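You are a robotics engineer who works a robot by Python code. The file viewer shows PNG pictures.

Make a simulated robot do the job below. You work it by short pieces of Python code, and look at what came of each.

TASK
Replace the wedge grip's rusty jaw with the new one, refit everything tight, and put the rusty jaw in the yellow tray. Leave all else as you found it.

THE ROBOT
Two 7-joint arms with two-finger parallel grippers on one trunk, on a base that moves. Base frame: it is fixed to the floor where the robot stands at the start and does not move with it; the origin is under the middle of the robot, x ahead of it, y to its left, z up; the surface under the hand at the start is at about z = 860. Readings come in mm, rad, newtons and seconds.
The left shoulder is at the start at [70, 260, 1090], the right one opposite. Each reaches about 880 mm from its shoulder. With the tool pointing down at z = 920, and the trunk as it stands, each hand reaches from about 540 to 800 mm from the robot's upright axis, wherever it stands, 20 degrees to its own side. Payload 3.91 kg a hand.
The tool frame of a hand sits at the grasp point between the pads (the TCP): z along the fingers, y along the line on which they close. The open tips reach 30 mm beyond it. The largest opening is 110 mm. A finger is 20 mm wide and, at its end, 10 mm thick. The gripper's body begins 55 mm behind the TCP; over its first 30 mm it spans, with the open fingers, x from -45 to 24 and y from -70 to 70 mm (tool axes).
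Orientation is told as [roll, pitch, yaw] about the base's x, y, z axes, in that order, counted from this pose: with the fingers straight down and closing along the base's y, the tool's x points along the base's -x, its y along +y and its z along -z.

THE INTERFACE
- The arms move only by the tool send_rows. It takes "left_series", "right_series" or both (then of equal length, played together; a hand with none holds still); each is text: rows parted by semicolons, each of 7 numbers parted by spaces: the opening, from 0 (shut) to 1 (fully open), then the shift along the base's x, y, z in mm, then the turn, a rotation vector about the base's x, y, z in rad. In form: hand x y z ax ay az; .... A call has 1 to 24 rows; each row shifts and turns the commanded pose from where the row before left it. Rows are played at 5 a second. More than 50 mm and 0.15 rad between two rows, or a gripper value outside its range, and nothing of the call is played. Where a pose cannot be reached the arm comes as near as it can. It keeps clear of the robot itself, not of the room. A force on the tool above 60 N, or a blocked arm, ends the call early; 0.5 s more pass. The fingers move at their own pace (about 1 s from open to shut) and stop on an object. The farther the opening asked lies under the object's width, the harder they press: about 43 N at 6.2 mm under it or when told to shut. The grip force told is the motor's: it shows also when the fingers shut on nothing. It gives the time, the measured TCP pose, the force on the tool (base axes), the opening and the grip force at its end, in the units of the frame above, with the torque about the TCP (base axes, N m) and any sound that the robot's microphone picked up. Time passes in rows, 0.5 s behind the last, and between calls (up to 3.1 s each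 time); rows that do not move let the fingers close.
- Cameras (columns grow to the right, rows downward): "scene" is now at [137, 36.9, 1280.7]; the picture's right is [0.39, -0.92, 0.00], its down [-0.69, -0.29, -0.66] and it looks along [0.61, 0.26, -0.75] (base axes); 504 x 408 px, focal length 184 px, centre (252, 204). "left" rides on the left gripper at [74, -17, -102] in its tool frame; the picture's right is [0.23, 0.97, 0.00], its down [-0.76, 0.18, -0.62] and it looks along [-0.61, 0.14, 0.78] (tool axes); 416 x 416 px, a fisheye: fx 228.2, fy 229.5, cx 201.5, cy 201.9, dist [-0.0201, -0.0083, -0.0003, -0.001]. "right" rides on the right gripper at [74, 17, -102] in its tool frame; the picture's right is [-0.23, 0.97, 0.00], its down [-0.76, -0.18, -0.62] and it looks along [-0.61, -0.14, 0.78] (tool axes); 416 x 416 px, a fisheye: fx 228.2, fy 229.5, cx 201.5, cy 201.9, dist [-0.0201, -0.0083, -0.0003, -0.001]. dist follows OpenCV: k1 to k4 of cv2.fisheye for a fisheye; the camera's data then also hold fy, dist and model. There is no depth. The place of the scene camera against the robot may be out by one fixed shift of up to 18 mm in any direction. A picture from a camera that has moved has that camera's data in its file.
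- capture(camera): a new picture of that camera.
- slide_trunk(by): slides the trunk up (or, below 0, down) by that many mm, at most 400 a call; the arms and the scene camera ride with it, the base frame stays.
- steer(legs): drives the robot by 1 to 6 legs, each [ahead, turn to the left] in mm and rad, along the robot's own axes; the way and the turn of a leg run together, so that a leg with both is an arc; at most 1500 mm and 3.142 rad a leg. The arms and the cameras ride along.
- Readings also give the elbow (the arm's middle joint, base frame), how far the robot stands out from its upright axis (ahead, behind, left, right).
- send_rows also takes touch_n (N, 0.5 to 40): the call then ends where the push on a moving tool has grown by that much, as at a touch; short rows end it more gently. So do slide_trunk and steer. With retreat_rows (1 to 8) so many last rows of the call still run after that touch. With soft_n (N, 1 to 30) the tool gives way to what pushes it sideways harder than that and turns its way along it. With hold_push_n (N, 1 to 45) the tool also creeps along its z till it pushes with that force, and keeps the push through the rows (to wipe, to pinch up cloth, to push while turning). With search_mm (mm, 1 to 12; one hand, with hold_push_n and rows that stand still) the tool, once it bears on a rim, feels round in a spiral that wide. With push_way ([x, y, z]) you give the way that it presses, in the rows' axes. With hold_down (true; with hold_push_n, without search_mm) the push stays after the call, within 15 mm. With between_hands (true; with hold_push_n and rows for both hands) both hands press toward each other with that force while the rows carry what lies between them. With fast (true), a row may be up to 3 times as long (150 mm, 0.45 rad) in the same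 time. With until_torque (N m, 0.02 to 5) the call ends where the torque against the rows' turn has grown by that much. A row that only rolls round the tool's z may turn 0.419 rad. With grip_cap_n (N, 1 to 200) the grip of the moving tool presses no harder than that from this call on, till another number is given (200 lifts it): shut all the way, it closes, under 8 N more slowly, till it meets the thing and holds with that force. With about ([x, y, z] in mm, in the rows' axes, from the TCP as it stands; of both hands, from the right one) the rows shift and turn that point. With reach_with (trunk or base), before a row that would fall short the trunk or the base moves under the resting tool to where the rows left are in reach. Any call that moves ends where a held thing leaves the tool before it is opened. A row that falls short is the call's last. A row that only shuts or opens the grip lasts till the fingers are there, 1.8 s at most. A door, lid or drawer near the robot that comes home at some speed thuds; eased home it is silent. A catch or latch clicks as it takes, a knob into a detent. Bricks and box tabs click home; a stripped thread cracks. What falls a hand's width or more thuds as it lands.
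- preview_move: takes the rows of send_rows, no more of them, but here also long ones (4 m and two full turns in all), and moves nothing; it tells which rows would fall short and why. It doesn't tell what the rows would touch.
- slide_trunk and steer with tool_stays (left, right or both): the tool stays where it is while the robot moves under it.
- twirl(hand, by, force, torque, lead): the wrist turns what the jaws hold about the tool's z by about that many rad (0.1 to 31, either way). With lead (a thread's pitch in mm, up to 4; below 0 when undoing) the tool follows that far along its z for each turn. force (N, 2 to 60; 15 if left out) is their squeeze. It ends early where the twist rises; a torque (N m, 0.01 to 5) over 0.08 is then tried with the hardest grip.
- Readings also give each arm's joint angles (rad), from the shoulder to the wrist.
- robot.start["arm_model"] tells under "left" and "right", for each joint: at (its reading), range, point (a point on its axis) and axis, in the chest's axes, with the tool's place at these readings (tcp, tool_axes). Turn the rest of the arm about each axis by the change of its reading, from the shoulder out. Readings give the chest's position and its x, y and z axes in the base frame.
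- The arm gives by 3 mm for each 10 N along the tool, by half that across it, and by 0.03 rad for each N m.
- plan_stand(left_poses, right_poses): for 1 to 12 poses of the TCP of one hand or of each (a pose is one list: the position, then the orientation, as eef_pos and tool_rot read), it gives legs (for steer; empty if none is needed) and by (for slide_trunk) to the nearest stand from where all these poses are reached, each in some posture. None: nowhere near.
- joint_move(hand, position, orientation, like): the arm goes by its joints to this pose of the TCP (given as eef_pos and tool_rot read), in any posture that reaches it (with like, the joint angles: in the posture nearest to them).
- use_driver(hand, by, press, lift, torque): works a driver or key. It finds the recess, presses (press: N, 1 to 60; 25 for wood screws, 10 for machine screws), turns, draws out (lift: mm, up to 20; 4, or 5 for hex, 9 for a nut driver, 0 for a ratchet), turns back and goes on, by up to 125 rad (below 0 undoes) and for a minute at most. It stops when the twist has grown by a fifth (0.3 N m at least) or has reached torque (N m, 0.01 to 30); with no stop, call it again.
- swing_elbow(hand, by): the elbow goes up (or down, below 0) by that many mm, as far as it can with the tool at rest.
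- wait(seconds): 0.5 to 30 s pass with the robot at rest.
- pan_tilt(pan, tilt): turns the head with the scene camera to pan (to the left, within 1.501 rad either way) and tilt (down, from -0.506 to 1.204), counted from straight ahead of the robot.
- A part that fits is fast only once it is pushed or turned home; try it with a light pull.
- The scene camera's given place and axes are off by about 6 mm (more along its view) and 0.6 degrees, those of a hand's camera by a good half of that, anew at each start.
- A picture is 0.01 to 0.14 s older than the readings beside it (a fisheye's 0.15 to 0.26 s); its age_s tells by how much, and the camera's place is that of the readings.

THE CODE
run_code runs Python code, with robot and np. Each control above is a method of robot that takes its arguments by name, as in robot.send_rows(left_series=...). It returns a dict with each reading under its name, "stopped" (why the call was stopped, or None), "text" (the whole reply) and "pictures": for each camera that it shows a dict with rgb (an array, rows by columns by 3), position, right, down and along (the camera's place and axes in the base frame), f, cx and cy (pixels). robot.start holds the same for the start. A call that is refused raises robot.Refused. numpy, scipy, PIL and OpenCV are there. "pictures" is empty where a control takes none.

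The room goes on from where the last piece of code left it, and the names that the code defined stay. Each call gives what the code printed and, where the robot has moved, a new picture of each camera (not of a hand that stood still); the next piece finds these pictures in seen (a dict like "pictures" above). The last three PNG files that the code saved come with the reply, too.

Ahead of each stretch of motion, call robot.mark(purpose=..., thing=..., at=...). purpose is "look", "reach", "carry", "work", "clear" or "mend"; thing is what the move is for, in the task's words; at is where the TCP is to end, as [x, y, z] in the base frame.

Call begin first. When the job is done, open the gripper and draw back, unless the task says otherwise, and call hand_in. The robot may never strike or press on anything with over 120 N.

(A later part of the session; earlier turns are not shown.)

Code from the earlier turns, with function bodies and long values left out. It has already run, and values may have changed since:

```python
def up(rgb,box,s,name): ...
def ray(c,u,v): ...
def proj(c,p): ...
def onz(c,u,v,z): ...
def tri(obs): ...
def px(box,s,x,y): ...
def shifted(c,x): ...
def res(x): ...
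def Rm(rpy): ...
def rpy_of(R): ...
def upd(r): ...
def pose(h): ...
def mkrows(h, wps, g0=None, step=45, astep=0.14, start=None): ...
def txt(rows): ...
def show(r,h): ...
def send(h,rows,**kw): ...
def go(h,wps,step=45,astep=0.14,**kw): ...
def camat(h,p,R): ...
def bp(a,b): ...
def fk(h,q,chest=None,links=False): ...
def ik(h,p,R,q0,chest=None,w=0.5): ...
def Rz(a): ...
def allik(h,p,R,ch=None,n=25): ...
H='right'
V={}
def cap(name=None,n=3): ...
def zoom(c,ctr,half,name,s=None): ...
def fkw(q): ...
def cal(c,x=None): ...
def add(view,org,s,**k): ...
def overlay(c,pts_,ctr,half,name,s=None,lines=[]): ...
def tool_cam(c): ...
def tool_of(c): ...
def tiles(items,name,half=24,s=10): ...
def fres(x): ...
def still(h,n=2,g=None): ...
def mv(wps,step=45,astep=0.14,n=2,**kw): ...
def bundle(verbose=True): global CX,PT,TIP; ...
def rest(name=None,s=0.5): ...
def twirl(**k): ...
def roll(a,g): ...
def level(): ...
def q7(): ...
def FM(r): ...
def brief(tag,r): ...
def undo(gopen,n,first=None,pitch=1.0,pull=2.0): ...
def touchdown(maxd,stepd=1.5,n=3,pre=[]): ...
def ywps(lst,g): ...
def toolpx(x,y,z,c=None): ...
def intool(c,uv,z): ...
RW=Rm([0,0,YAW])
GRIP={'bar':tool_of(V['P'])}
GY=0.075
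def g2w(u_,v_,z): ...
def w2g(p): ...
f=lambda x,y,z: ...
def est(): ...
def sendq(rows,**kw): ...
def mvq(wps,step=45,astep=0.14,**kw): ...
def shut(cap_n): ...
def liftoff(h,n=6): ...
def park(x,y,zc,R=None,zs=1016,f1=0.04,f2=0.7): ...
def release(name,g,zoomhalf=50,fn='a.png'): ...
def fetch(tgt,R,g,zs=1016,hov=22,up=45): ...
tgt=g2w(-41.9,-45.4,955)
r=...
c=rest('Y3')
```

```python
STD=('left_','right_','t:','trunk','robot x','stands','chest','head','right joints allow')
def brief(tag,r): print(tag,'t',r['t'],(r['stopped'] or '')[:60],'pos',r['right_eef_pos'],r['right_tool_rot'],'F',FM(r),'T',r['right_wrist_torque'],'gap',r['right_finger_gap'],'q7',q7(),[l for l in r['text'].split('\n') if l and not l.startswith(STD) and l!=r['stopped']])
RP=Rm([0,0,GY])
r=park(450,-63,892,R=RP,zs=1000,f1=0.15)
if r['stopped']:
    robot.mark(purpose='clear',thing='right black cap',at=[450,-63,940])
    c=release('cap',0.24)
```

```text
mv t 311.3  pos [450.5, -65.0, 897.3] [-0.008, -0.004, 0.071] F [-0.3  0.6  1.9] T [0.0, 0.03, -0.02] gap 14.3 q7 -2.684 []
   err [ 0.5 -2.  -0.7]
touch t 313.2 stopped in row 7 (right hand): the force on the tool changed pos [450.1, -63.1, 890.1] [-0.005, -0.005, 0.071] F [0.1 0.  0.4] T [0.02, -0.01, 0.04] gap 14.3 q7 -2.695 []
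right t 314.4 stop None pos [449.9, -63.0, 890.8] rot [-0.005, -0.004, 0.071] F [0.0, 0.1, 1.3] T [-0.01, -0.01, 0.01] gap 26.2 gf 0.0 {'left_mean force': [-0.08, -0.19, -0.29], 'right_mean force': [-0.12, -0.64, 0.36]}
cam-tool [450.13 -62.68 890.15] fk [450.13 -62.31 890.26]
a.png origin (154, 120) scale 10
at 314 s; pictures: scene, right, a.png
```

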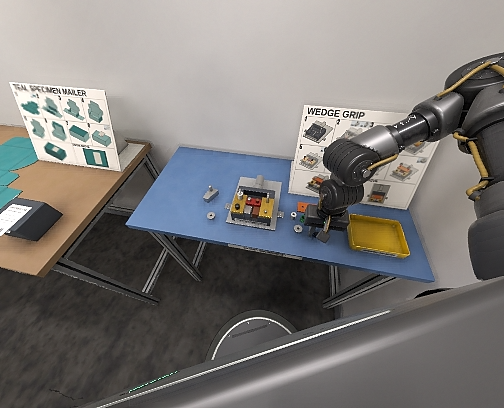

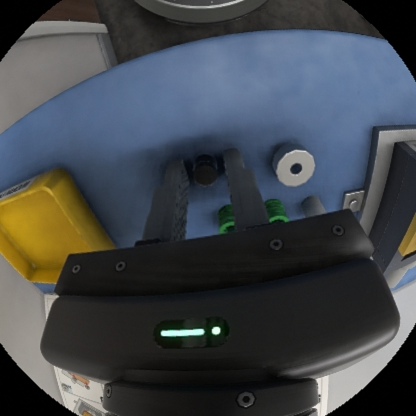

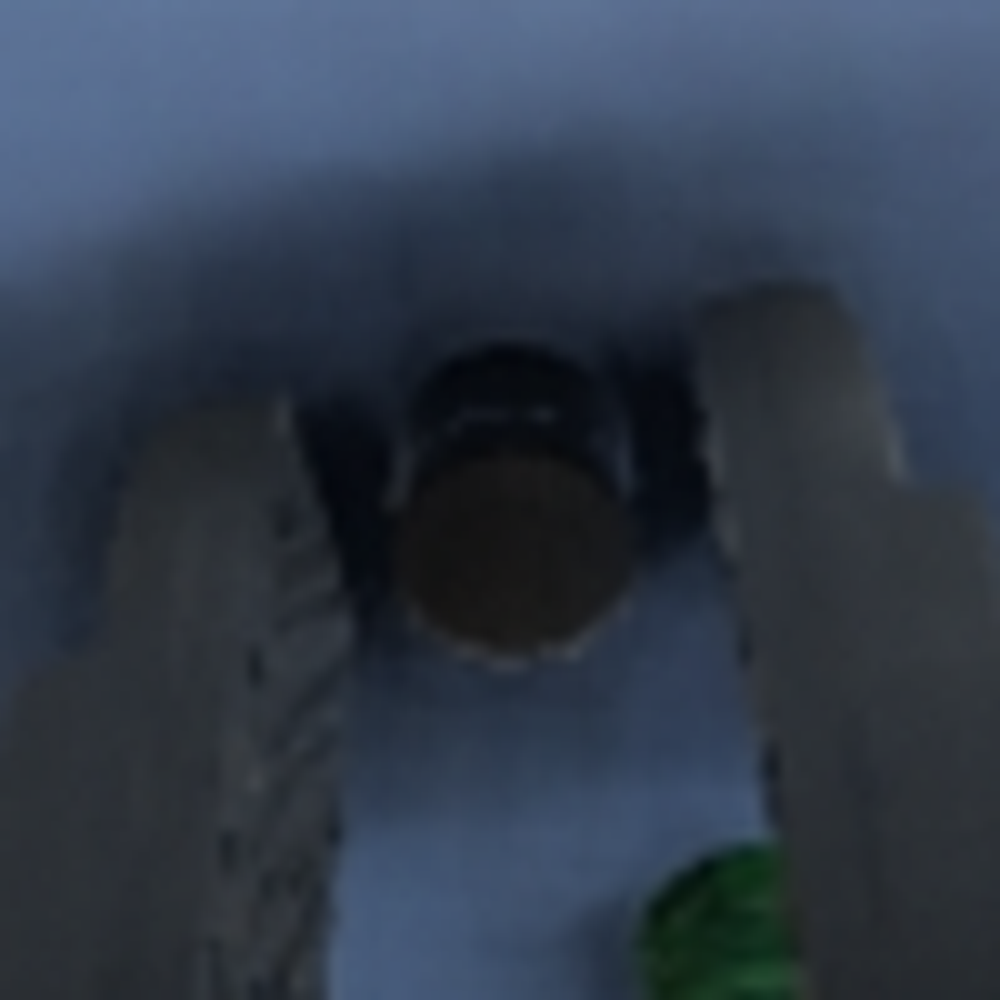

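```python
tgt=g2w(-20.6,-45.4,949)
robot.mark(purpose='reach',thing='right yellow plate',at=list(tgt))
r=fetch(tgt,RW,0.76,hov=22)
c=rest('Z0'); print(w2g(tool_of(c)[0])); overlay(c,[PT[k] for k in PT],(205,140),90,'a.png',6)
```

```text
mv t 318.1  pos [474.9, 108.8, 972.5] [-0.001, -0.001, -1.498] F [ 0.1 -0.7 -0.2] T [0.02, 0.03, -0.02] gap 84.2 q7 -1.07 []
   err [ 0.13 -1.8   1.5 ]
right t 318.6 stop None pos [475.1, 109.0, 972.4] rot [-0.001, -0.001, -1.498] F [0.7, 0.1, -0.2] T [0.0, -0.02, -0.01] gap 84.2 gf 0.1 {'left_mean force': [0.37, -0.06, -0.12], 'right_mean force': [0.28, -0.14, 0.03]}
cam-tool [476.15 110.41 971.43] fk [476.59 111.66 972.53]
[-19.93 -46.49 972.01]
a.png origin (115, 50) scale 6
at 319 s; pictures: scene, right, a.png
```

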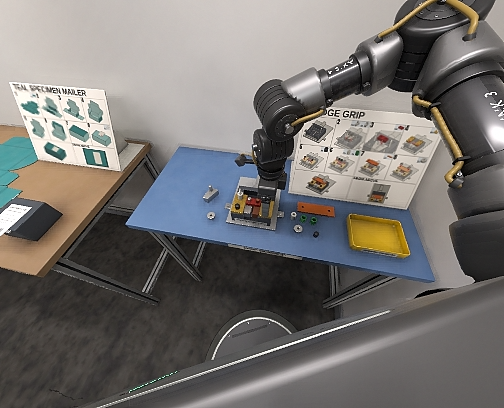

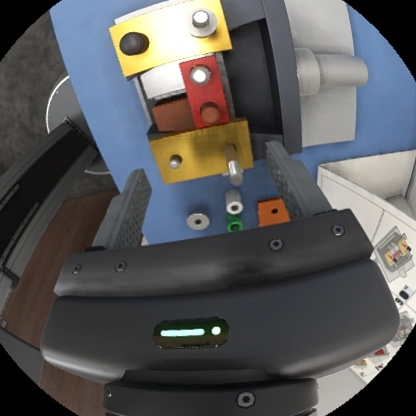

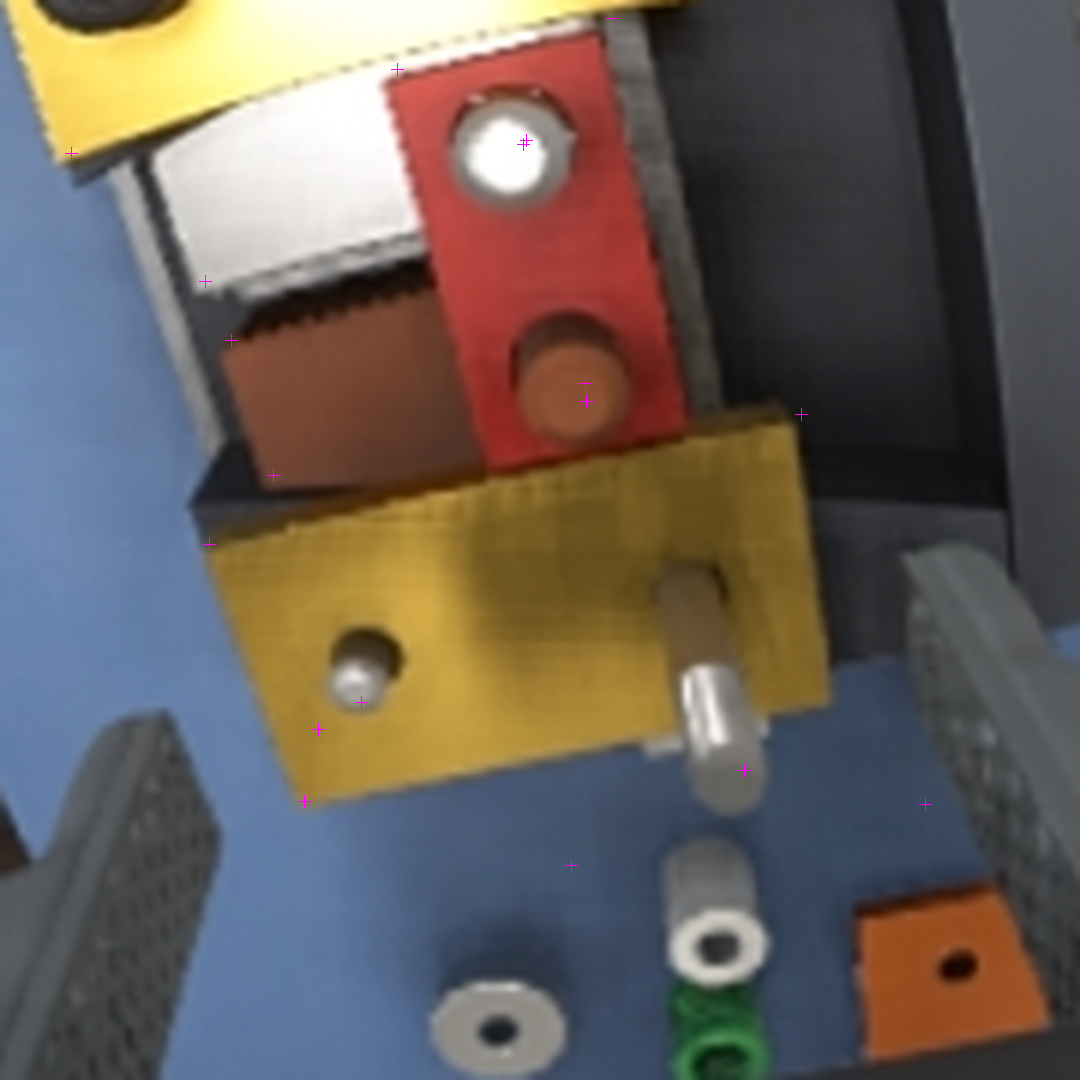

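```python
add('Z0',(115,50),6,nutR=(727,780),yRFI=(205,551),yRFO=(301,808),yRBI=(793,421),yRBO=(831,706),yLFI=(60,165),lkFL=(384,82),lkBL=(599,32),pinL=(507,157),pinR=(573,397),jLFI=(193,294),jRFI=(220,351),jRFO=(263,487),shortR=(354,688))
r=mvq([(tgt+[-0.8,0,5],RW,0.76,8)])
r=touchdown(12,1.0,n=2.5)
```

```text
mv t 319.6  pos [475.8, 109.1, 953.5] [-0.001, -0.003, -1.498] F [-1.4  1.   0.7] T [-0.02, 0.01, -0.03] gap 84.2 q7 -1.077 []
   err [ 1.83 -1.5  -0.5 ]
touch t 322.4 stopped in row 12 (right hand): the force on the tool change pos [474.3, 110.3, 943.9] [0.001, -0.001, -1.498] F [0.2 0.5 0.6] T [-0.01, -0.04, 0.04] gap 84.2 q7 -1.077 []
at 322 s; pictures: scene, right
```

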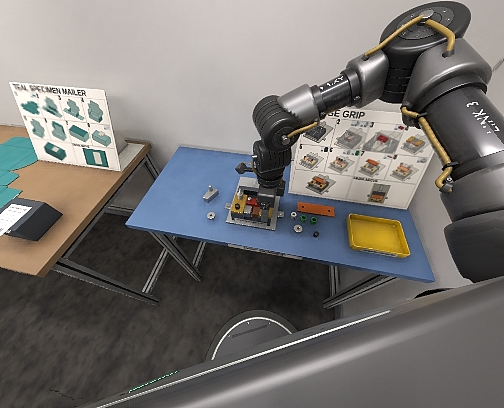

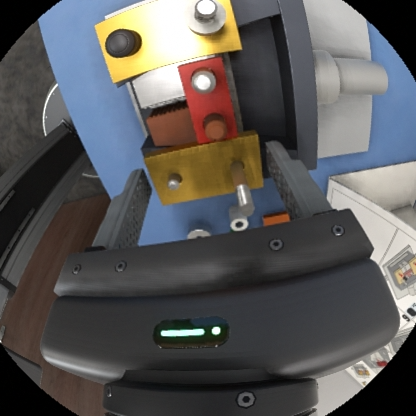

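```python
r=sendq([[0.76,0,0,3.0,0,0,0]]); brief('up',r)
r=shut(30); c=rest('Z1'); GRIP['plate']=tool_of(c); print(w2g(tool_of(c)[0])); overlay(c,[PT[k] for k in PT],(205,150),80,'a.png',6)
```

```text
up t 322.9  pos [474.8, 108.4, 947.3] [-0.001, -0.001, -1.498] F [0.6 0.  0. ] T [0.01, 0.01, 0.0] gap 84.2 q7 -1.077 []
shut t 324.3  pos [474.4, 108.5, 947.3] [-0.001, -0.001, -1.498] F [ 0.02 -0.25  0.76] T [0.0, -0.07, 0.0] gap 73.9 q7 -1.077 []
   grip 26.2
right t 324.8 stop None pos [474.4, 108.5, 947.3] rot [-0.001, -0.001, -1.498] F [-0.1, -0.6, 1.5] T [0.0, -0.12, -0.02] gap 73.9 gf 25.8 {'left_mean force': [0.03, 0.05, 0.06], 'right_mean force': [-0.41, 0.12, 0.58]}
cam-tool [475.88 108.47 946.4 ] fk [475.   111.2  948.45]
[-20.54 -47.52 946.94]
a.png origin (125, 70) scale 6
at 325 s; pictures: scene, right, a.png
```

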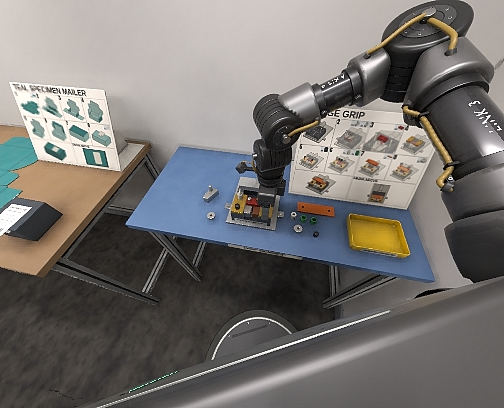

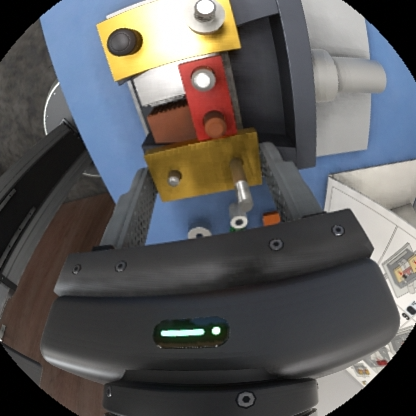

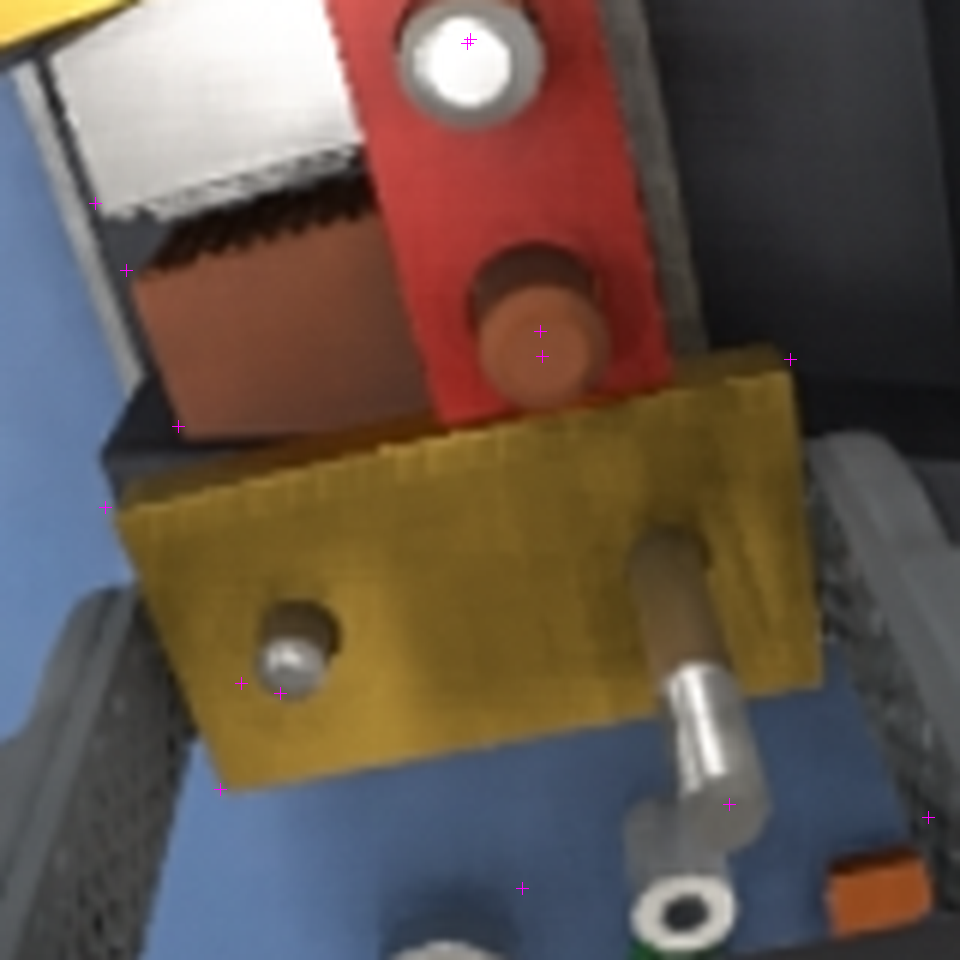

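```python
robot.mark(purpose='carry',thing='right yellow plate',at=[468,-120,890])
r=liftoff(58,n=6)
c=rest('Z2'); overlay(c,[PT[k] for k in PT],(205,140),80,'a.png',6)
```

```text
lift t 328.4  pos [475.9, 109.4, 1008.8] [-0.001, -0.001, -1.498] F [ 0.5  0.2 -2.2] T [0.03, 0.01, -0.02] gap 73.9 q7 -1.058 []
right t 328.9 stop None pos [475.9, 109.4, 1008.5] rot [-0.001, -0.001, -1.498] F [0.3, -0.2, -1.8] T [0.02, 0.01, 0.0] gap 73.9 gf 25.8 {'left_mean force': [-0.36, -0.26, 0.14], 'right_mean force': [0.28, 0.63, -2.15]}
cam-tool [ 475.32  109.63 1006.26] fk [ 475.35  111.12 1007.85]
a.png origin (125, 60) scale 6
at 329 s; pictures: scene, right, a.png
```

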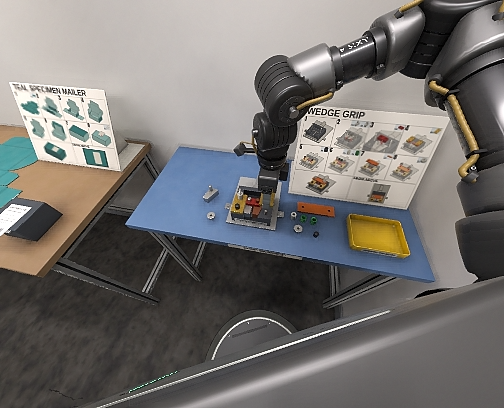

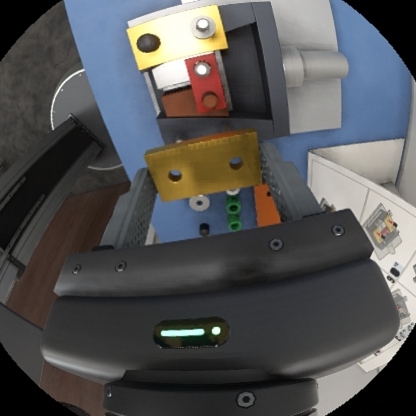

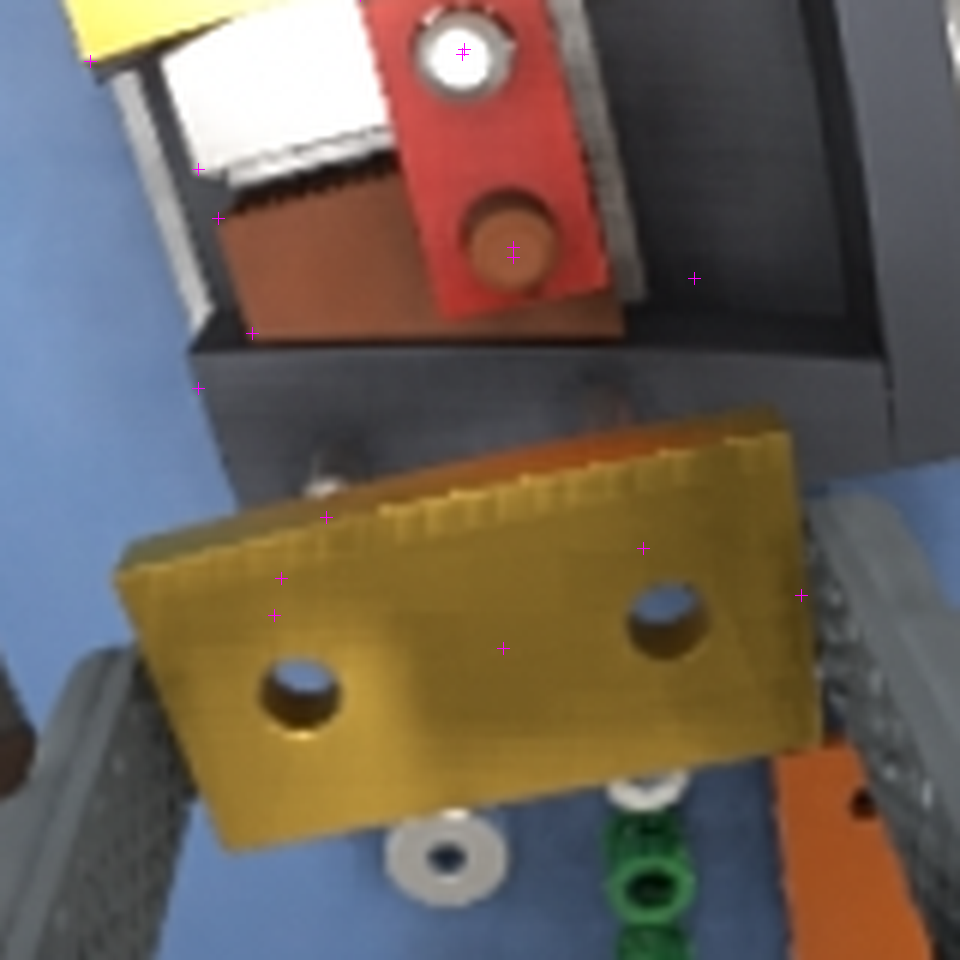

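```python
zoom(V['pk_cap'],(70,225),70,'b.png')
c=cal(V['pk_cap']); print([onz(c,*uv,885) for uv in [(64,169),(114,248)]])
r=park(468,-116,893,zs=1010,f1=0.2)
if r['stopped']:
    robot.mark(purpose='clear',thing='right yellow plate',at=[468,-116,940])
    c=release('plate',0.76,80)
```

```text
b.png origin (0, 155) scale 7
[array([ 420.91, -148.55,  885.  ]), array([ 495.81, -143.04,  885.  ])]
mv t 332.0  pos [468.4, -117.2, 900.1] [-0.001, -0.001, -1.498] F [ 0.4  0.3 -1.6] T [0.02, 0.01, -0.01] gap 73.9 q7 -1.302 []
   err [ 0.4 -1.2  1.1]
touch t 333.9 stopped in row 7 (right hand): the force on the tool changed pos [468.6, -118.4, 892.9] [-0.001, -0.001, -1.498] F [-0.3  0.4 -2.9] T [-0.03, 0.02, -0.01] gap 73.9 q7 -1.316 []
right t 335.2 stop None pos [468.5, -118.3, 892.9] rot [-0.001, -0.001, -1.498] F [0.2, -0.4, 0.0] T [-0.02, 0.01, -0.01] gap 84.0 gf 0.1 {'left_mean force': [0.4, -0.26, -0.1], 'right_mean force': [-0.01, -0.26, 0.03]}
cam-tool [ 469.14 -117.49  893.81] fk [ 468.52 -116.76  894.54]
a.png origin (124, 90) scale 6
at 335 s; pictures: scene, right, b.png, a.png
```

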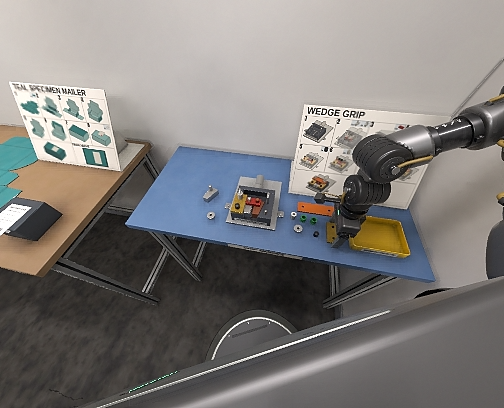

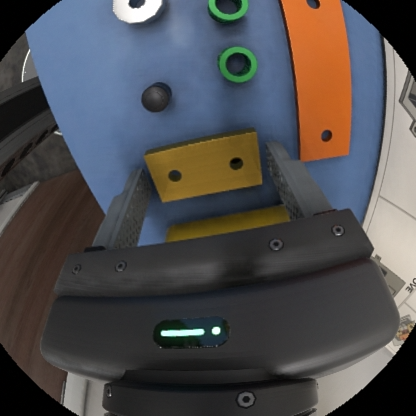

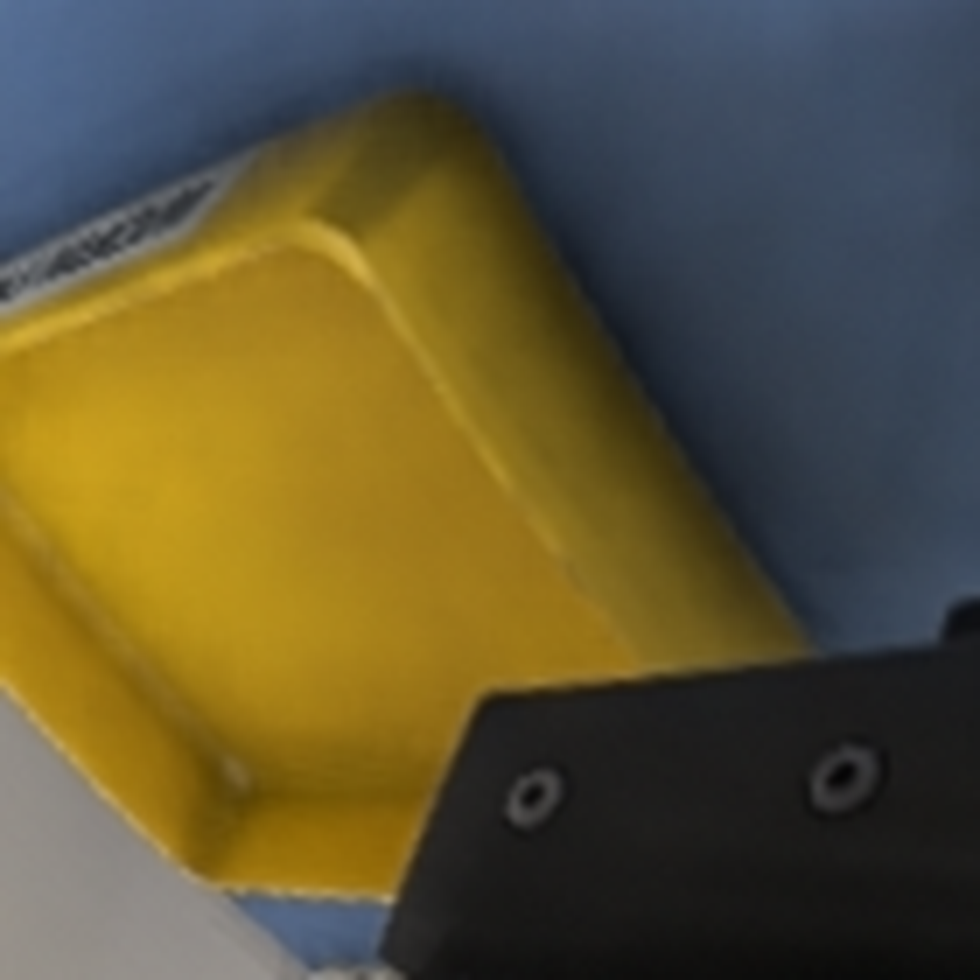

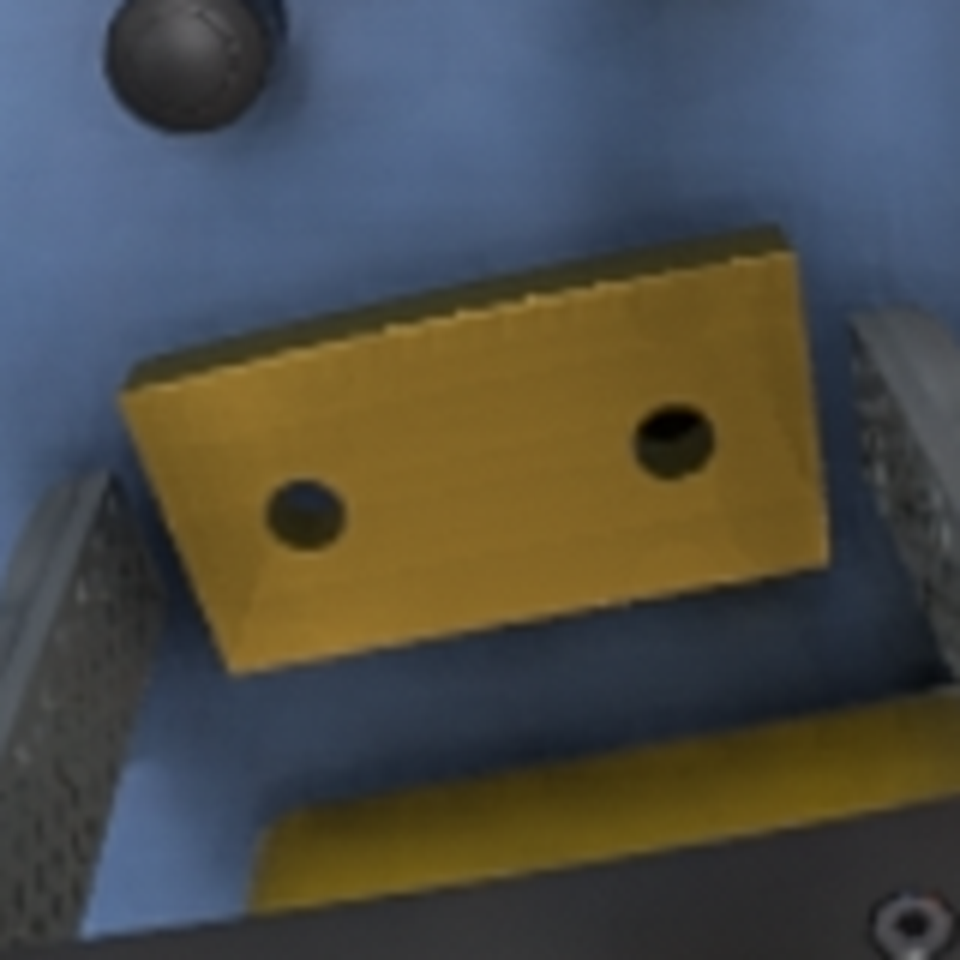

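```python
tgt=g2w(-7.9,0,947.5)
robot.mark(purpose='reach',thing='red link',at=list(tgt))
r=fetch(tgt+[-0.3,1.2,0],RW,0.31,hov=24)
c=rest('K0'); print(w2g(tool_of(c)[0])); overlay(c,[PT[k] for k in PT],(205,150),70,'a.png',7)
```

```text
mv t 338.3  pos [483.8, 155.7, 970.6] [-0.003, -0.003, -1.5] F [ 0.  -0.4 -0.3] T [0.04, 0.03, 0.04] gap 34.5 q7 -1.131 []
   err [ 0.07 -2.32 -0.9 ]
right t 338.8 stop None pos [483.7, 155.8, 970.7] rot [-0.003, -0.003, -1.5] F [0.5, 0.0, 0.3] T [0.02, 0.0, 0.02] gap 34.5 gf 0.0 {'left_mean force': [-0.04, 0.35, -0.1], 'right_mean force': [-0.4, 0.16, -0.12]}
cam-tool [485.01 155.82 969.45] fk [483.21 156.13 971.79]
[ -7.78  -1.03 970.2 ]
a.png origin (135, 80) scale 7
at 339 s; pictures: scene, right, a.png
```

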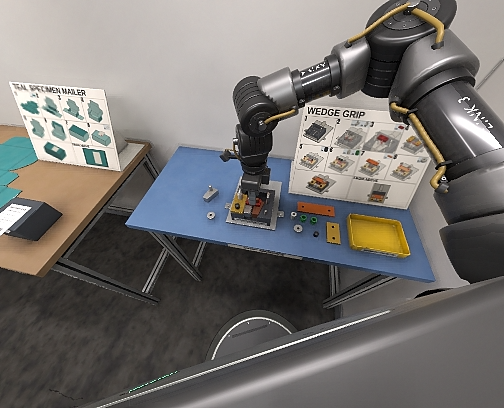

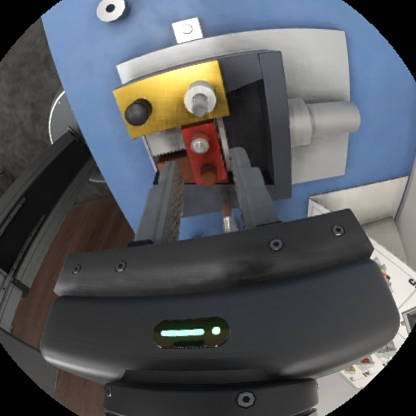

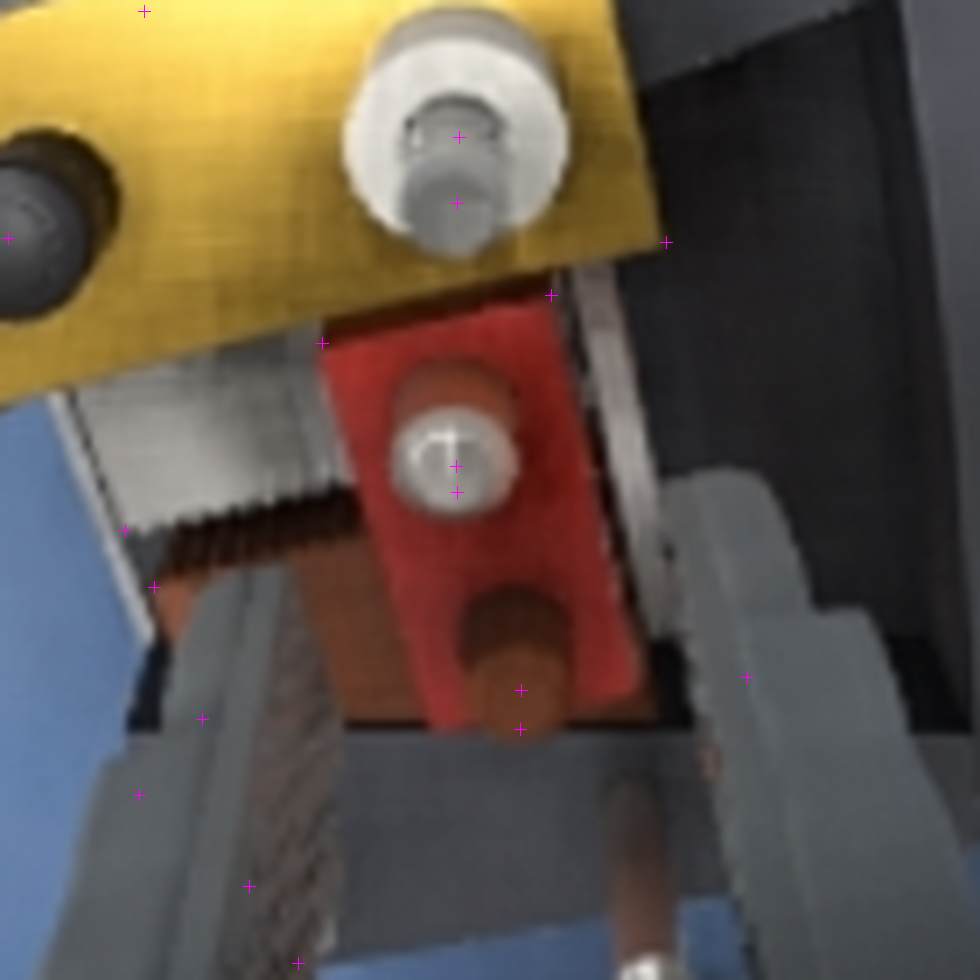

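```python
add('K0',(135,80),7,nutL=(456,208),spcL=(456,142),yLBI=(662,250),lkFL=(321,350),lkBL=(551,299),pinL=(453,468),pinR=(521,693),jLFI=(130,535))
r=sendq([[0.31,0,0,-4.8,0,0,0]]*5,touch_n=4); brief('down',r)
robot.mark(purpose='carry',thing='red link',at=[402,28,894])
r=shut(25); c=rest('K1'); GRIP['link']=tool_of(c); print(w2g(tool_of(c)[0])); overlay(c,[PT[k] for k in PT],(205,160),60,'a.png',8)
if np.abs(FM(r)).max()<8:
    r=liftoff(34,n=6)
    c=rest('K2'); overlay(c,[],(205,160),60,'b.png',8)
```

```text
down t 340.2  pos [484.0, 155.2, 947.4] [-0.003, -0.003, -1.5] F [0.1 0.1 0.3] T [0.02, -0.02, 0.01] gap 34.5 q7 -1.136 []
shut t 341.6  pos [483.8, 155.3, 947.2] [-0.005, -0.007, -1.502] F [-0.19  0.    0.41] T [-0.03, 0.0, 0.02] gap 23.5 q7 -1.136 []
   grip 23.9
right t 342.1 stop None pos [483.8, 155.3, 947.2] rot [-0.005, -0.007, -1.502] F [-0.1, 0.0, 0.7] T [-0.02, -0.04, 0.02] gap 23.5 gf 24.0 {'left_mean force': [-0.05, 0.23, -0.5], 'right_mean force': [-0.46, -0.01, 0.27]}
cam-tool [484.18 156.23 947.21] fk [483.93 154.43 947.97]
[ -8.06  -1.14 947.21]
a.png origin (145, 100) scale 8
lift t 344.5  pos [483.4, 157.0, 984.0] [-0.005, -0.005, -1.502] F [-0.3  0.  -0.3] T [0.0, 0.0, -0.07] gap 23.5 q7 -1.126 []
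right t 345.0 stop None pos [483.5, 156.9, 983.7] rot [-0.005, -0.007, -1.502] F [0.1, -0.5, 0.2] T [0.0, 0.01, -0.02] gap 23.5 gf 24.0 {'left_mean force': [-0.45, 0.34, -0.16], 'right_mean force': [-0.01, -0.06, -0.22]}
cam-tool [485.27 157.47 983.68] fk [484.14 155.63 984.91]
b.png origin (145, 100) scale 8
at 345 s; pictures: scene, right, a.png, b.png
```

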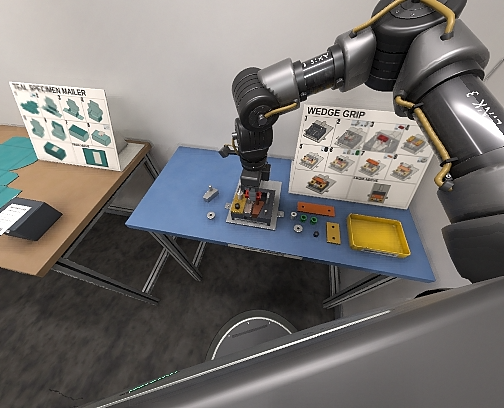

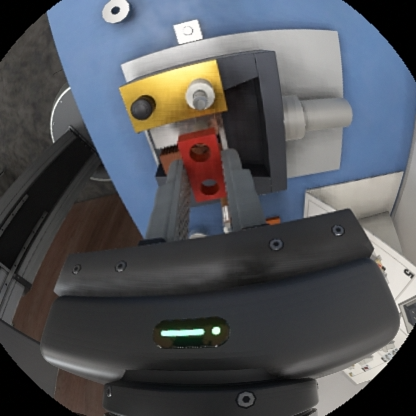

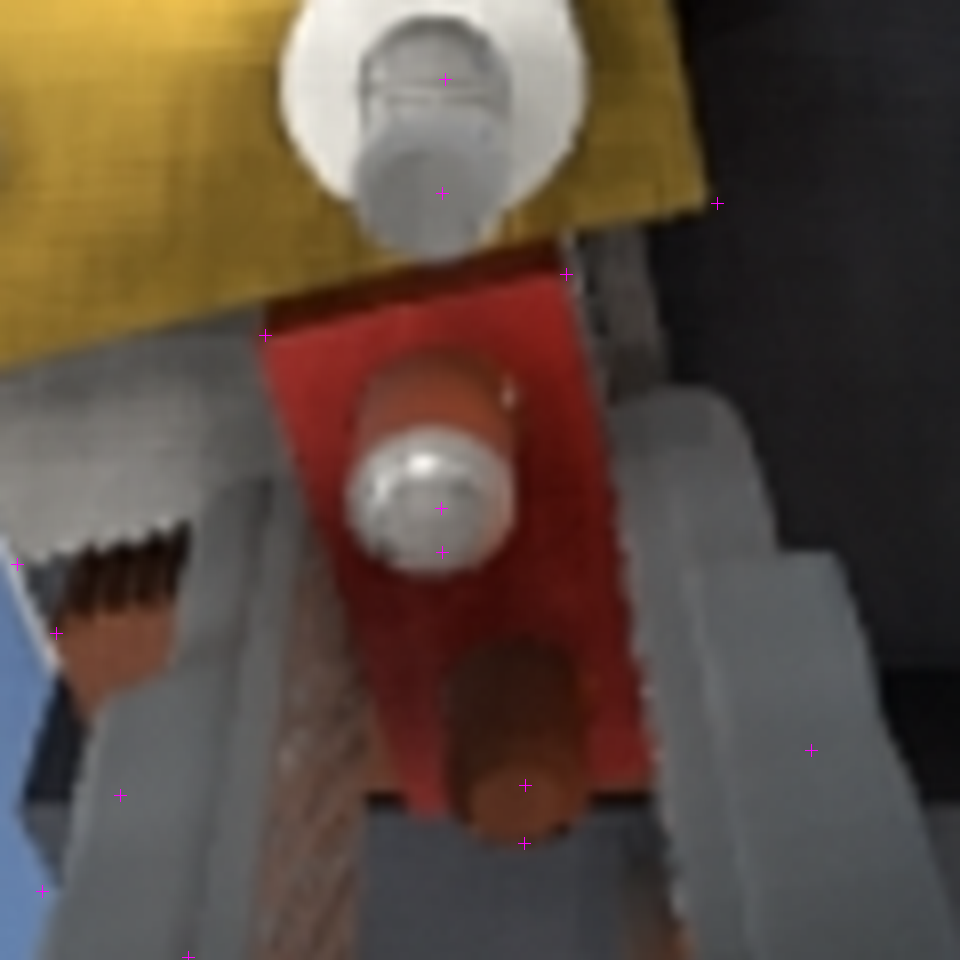

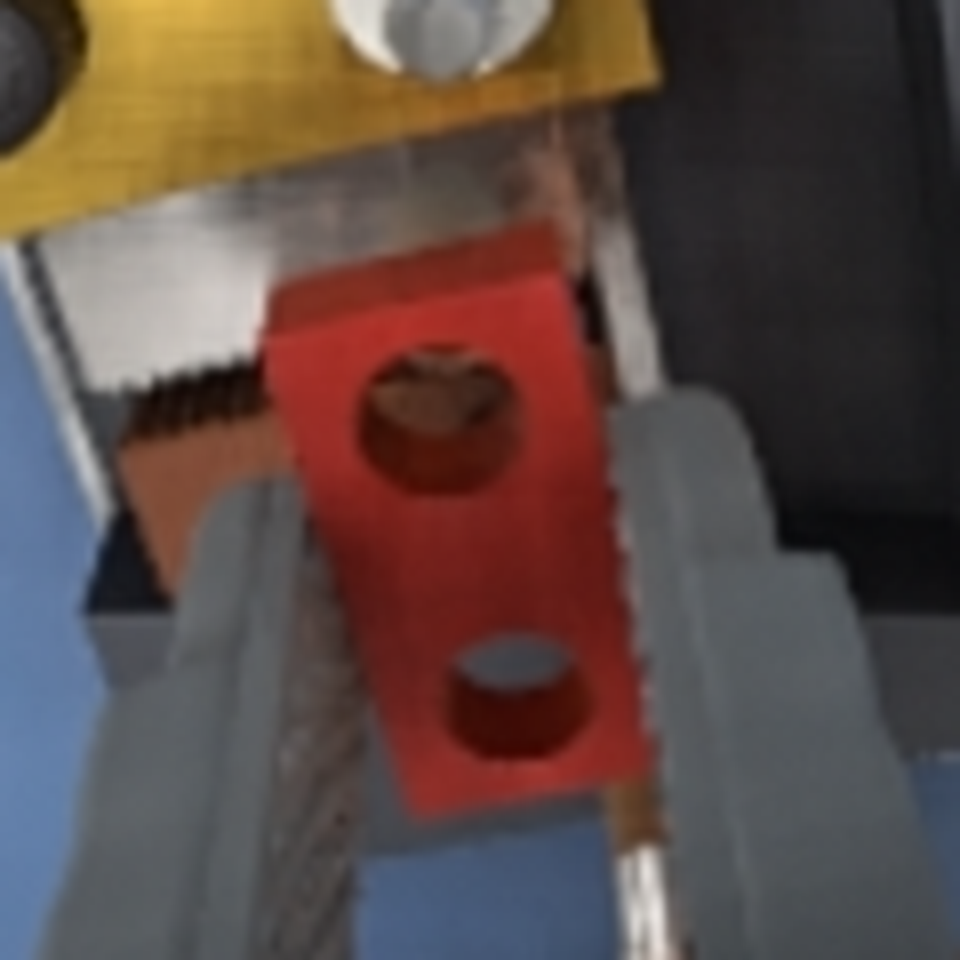

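```python
r=park(402,26,893,zs=1012,f1=0.08)
if r['stopped']:
    robot.mark(purpose='clear',thing='red link',at=[402,26,940])
    c=release('link',0.31,60)
    tgt=g2w(-7.9,-13.2,950)
    robot.mark(purpose='reach',thing='rusty jaw',at=list(tgt))
    r=fetch(tgt+[-0.3,1.2,0],RW,0.2,hov=30)
    c=rest('R0'); print(w2g(tool_of(c)[0])); overlay(c,[PT[k] for k in PT],(195,140),70,'b.png',7)
```

```text
mv t 347.5  pos [401.3, 23.2, 898.5] [-0.005, -0.007, -1.502] F [0.9 0.4 0. ] T [0.01, 0.02, 0.01] gap 23.5 q7 -0.812 []
   err [-0.7 -2.8 -0.5]
touch t 349.3 stopped in row 6 (right hand): the force on the tool changed pos [401.2, 24.6, 892.9] [-0.005, -0.007, -1.502] F [0.9 0.3 0. ] T [0.02, -0.03, 0.02] gap 23.5 q7 -0.822 []
right t 350.4 stop None pos [401.3, 24.8, 892.8] rot [-0.005, -0.007, -1.502] F [-0.6, 0.2, 0.2] T [0.02, 0.0, 0.03] gap 34.7 gf 0.1 {'left_mean force': [-0.08, -0.33, -0.06], 'right_mean force': [-0.44, 0.08, 0.29]}
cam-tool [401.63  25.36 891.88] fk [403.36  24.51 892.21]
a.png origin (144, 110) scale 8
mv t 352.4  pos [484.3, 142.5, 980.5] [-0.001, -0.002, -1.5] F [-0.3 -0.1  0.4] T [-0.01, 0.03, -0.04] gap 22.5 q7 -1.119 []
   err [-0.42 -2.36  0.5 ]
right t 352.9 stop None pos [484.4, 142.3, 980.8] rot [-0.001, -0.002, -1.5] F [0.5, 0.1, 0.7] T [-0.02, 0.02, 0.01] gap 22.5 gf 0.0 {'left_mean force': [0.26, 0.01, 0.5], 'right_mean force': [-0.1, 0.03, 0.51]}
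cam-tool [485.02 141.23 980.32] fk [483.87 141.44 979.78]
[ -8.4  -14.96 980.61]
b.png origin (125, 70) scale 7
at 353 s; pictures: scene, right, a.png, b.png
```

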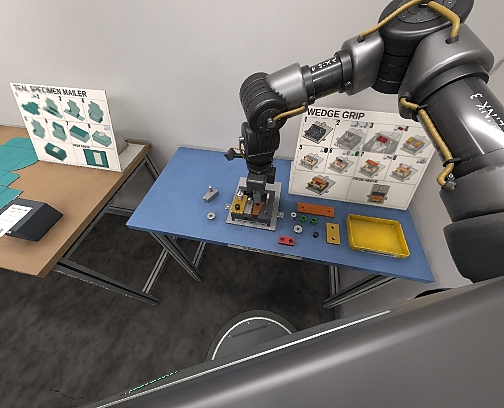

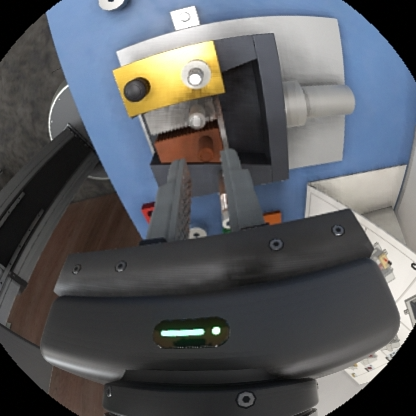

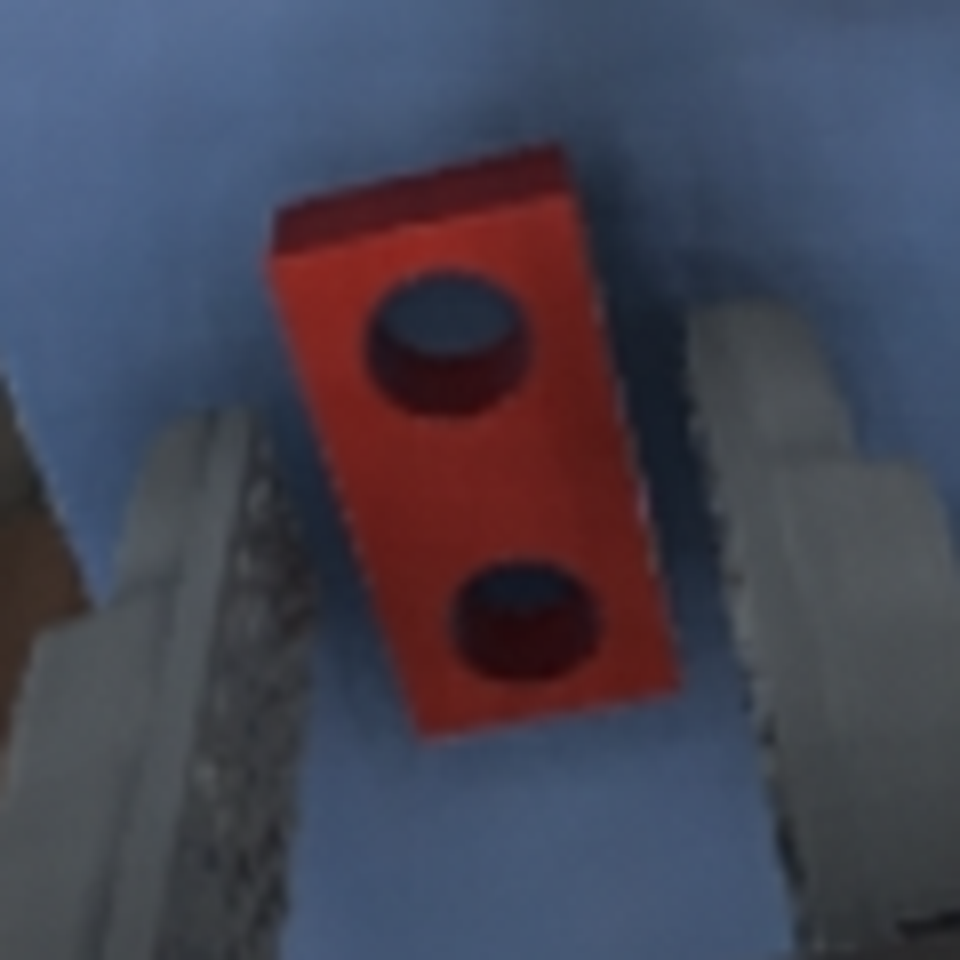

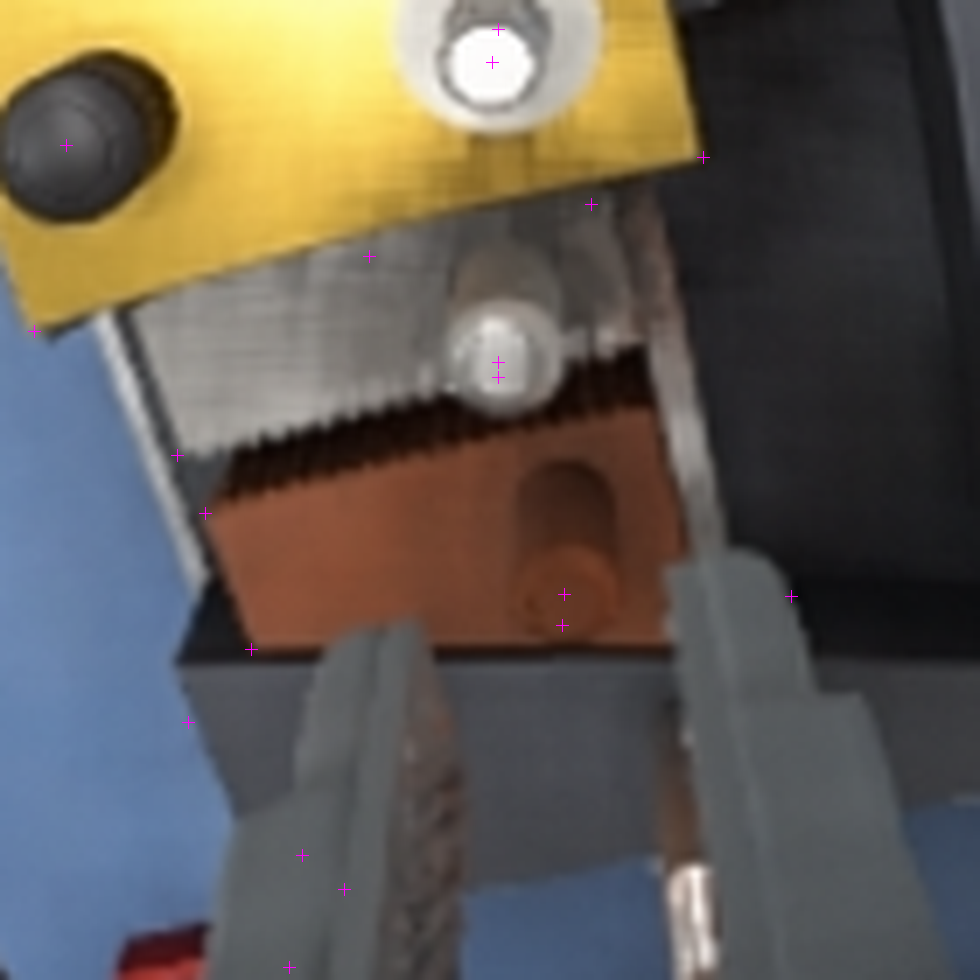

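```python
add('R0',(125,70),7,nutL=(489,66),capL=(62,148),yLFI=(35,334),yLBI=(699,158),pinL=(500,363),pinR=(569,597),jLFI=(180,459),jRFI=(205,515),jRFO=(254,648),jRBI=(648,408),pockF=(176,662))
add('Z2',(125,60),6,yLFI=(90,64),pinL=(464,56),pinR=(511,250),jLFI=(198,175),jRFI=(216,220),jRFO=(251,339),jRBO=(624,336),pockF=(190,352),pockB=(884,360))
r=mvq([(tgt+[-0.3,2.4,-2],RW,0.2,7)])
robot.mark(purpose='carry',thing='rusty jaw',at=[520,-235,920])
r=shut(200); c=rest('R1'); GRIP['jaw']=tool_of(c); print(w2g(tool_of(c)[0])); overlay(c,[PT[k] for k in PT],(190,160),60,'a.png',8)
if np.abs(FM(r)).max()<8:
    r=liftoff(36,n=8)
    c=rest('R2'); overlay(c,[],(190,160),60,'b.png',8)
```

```text
mv t 354.3  pos [485.1, 143.4, 948.1] [-0.001, -0.002, -1.5] F [-0.5  0.6  0.3] T [-0.03, -0.03, -0.04] gap 22.5 q7 -1.133 []
   err [ 0.38 -2.66  0.1 ]
shut t 355.4  pos [484.7, 143.6, 948.3] [-0.001, -0.002, -1.5] F [-0.49 -0.2   0.26] T [-0.01, -0.04, -0.01] gap 11.0 q7 -1.134 []
   grip 42.9
right t 355.9 stop None pos [484.7, 143.6, 948.3] rot [-0.001, -0.002, -1.5] F [-0.9, -0.6, -0.3] T [-0.02, -0.03, 0.01] gap 11.0 gf 43.2 {'left_mean force': [0.27, 0.41, -0.14], 'right_mean force': [-0.79, -0.57, 0.2]}
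cam-tool [484.62 143.47 948.42] fk [484.21 143.59 947.73]
[ -8.26 -13.29 948.35]
a.png origin (130, 100) scale 8
lift t 358.3  pos [485.8, 142.8, 983.4] [-0.001, -0.002, -1.5] F [ 0.4  0.1 -2.5] T [0.01, -0.03, 0.02] gap 11.0 q7 -1.126 []
right t 358.8 stop None pos [485.9, 143.2, 983.5] rot [-0.001, -0.002, -1.5] F [-0.4, -0.3, -1.9] T [-0.03, -0.04, -0.02] gap 11.0 gf 43.4 {'left_mean force': [-0.33, -0.33, 0.14], 'right_mean force': [0.14, -0.01, -3.19]}
cam-tool [486.34 143.71 983.99] fk [485.46 143.07 982.71]
b.png origin (130, 100) scale 8
at 359 s; pictures: scene, right, a.png, b.png
```

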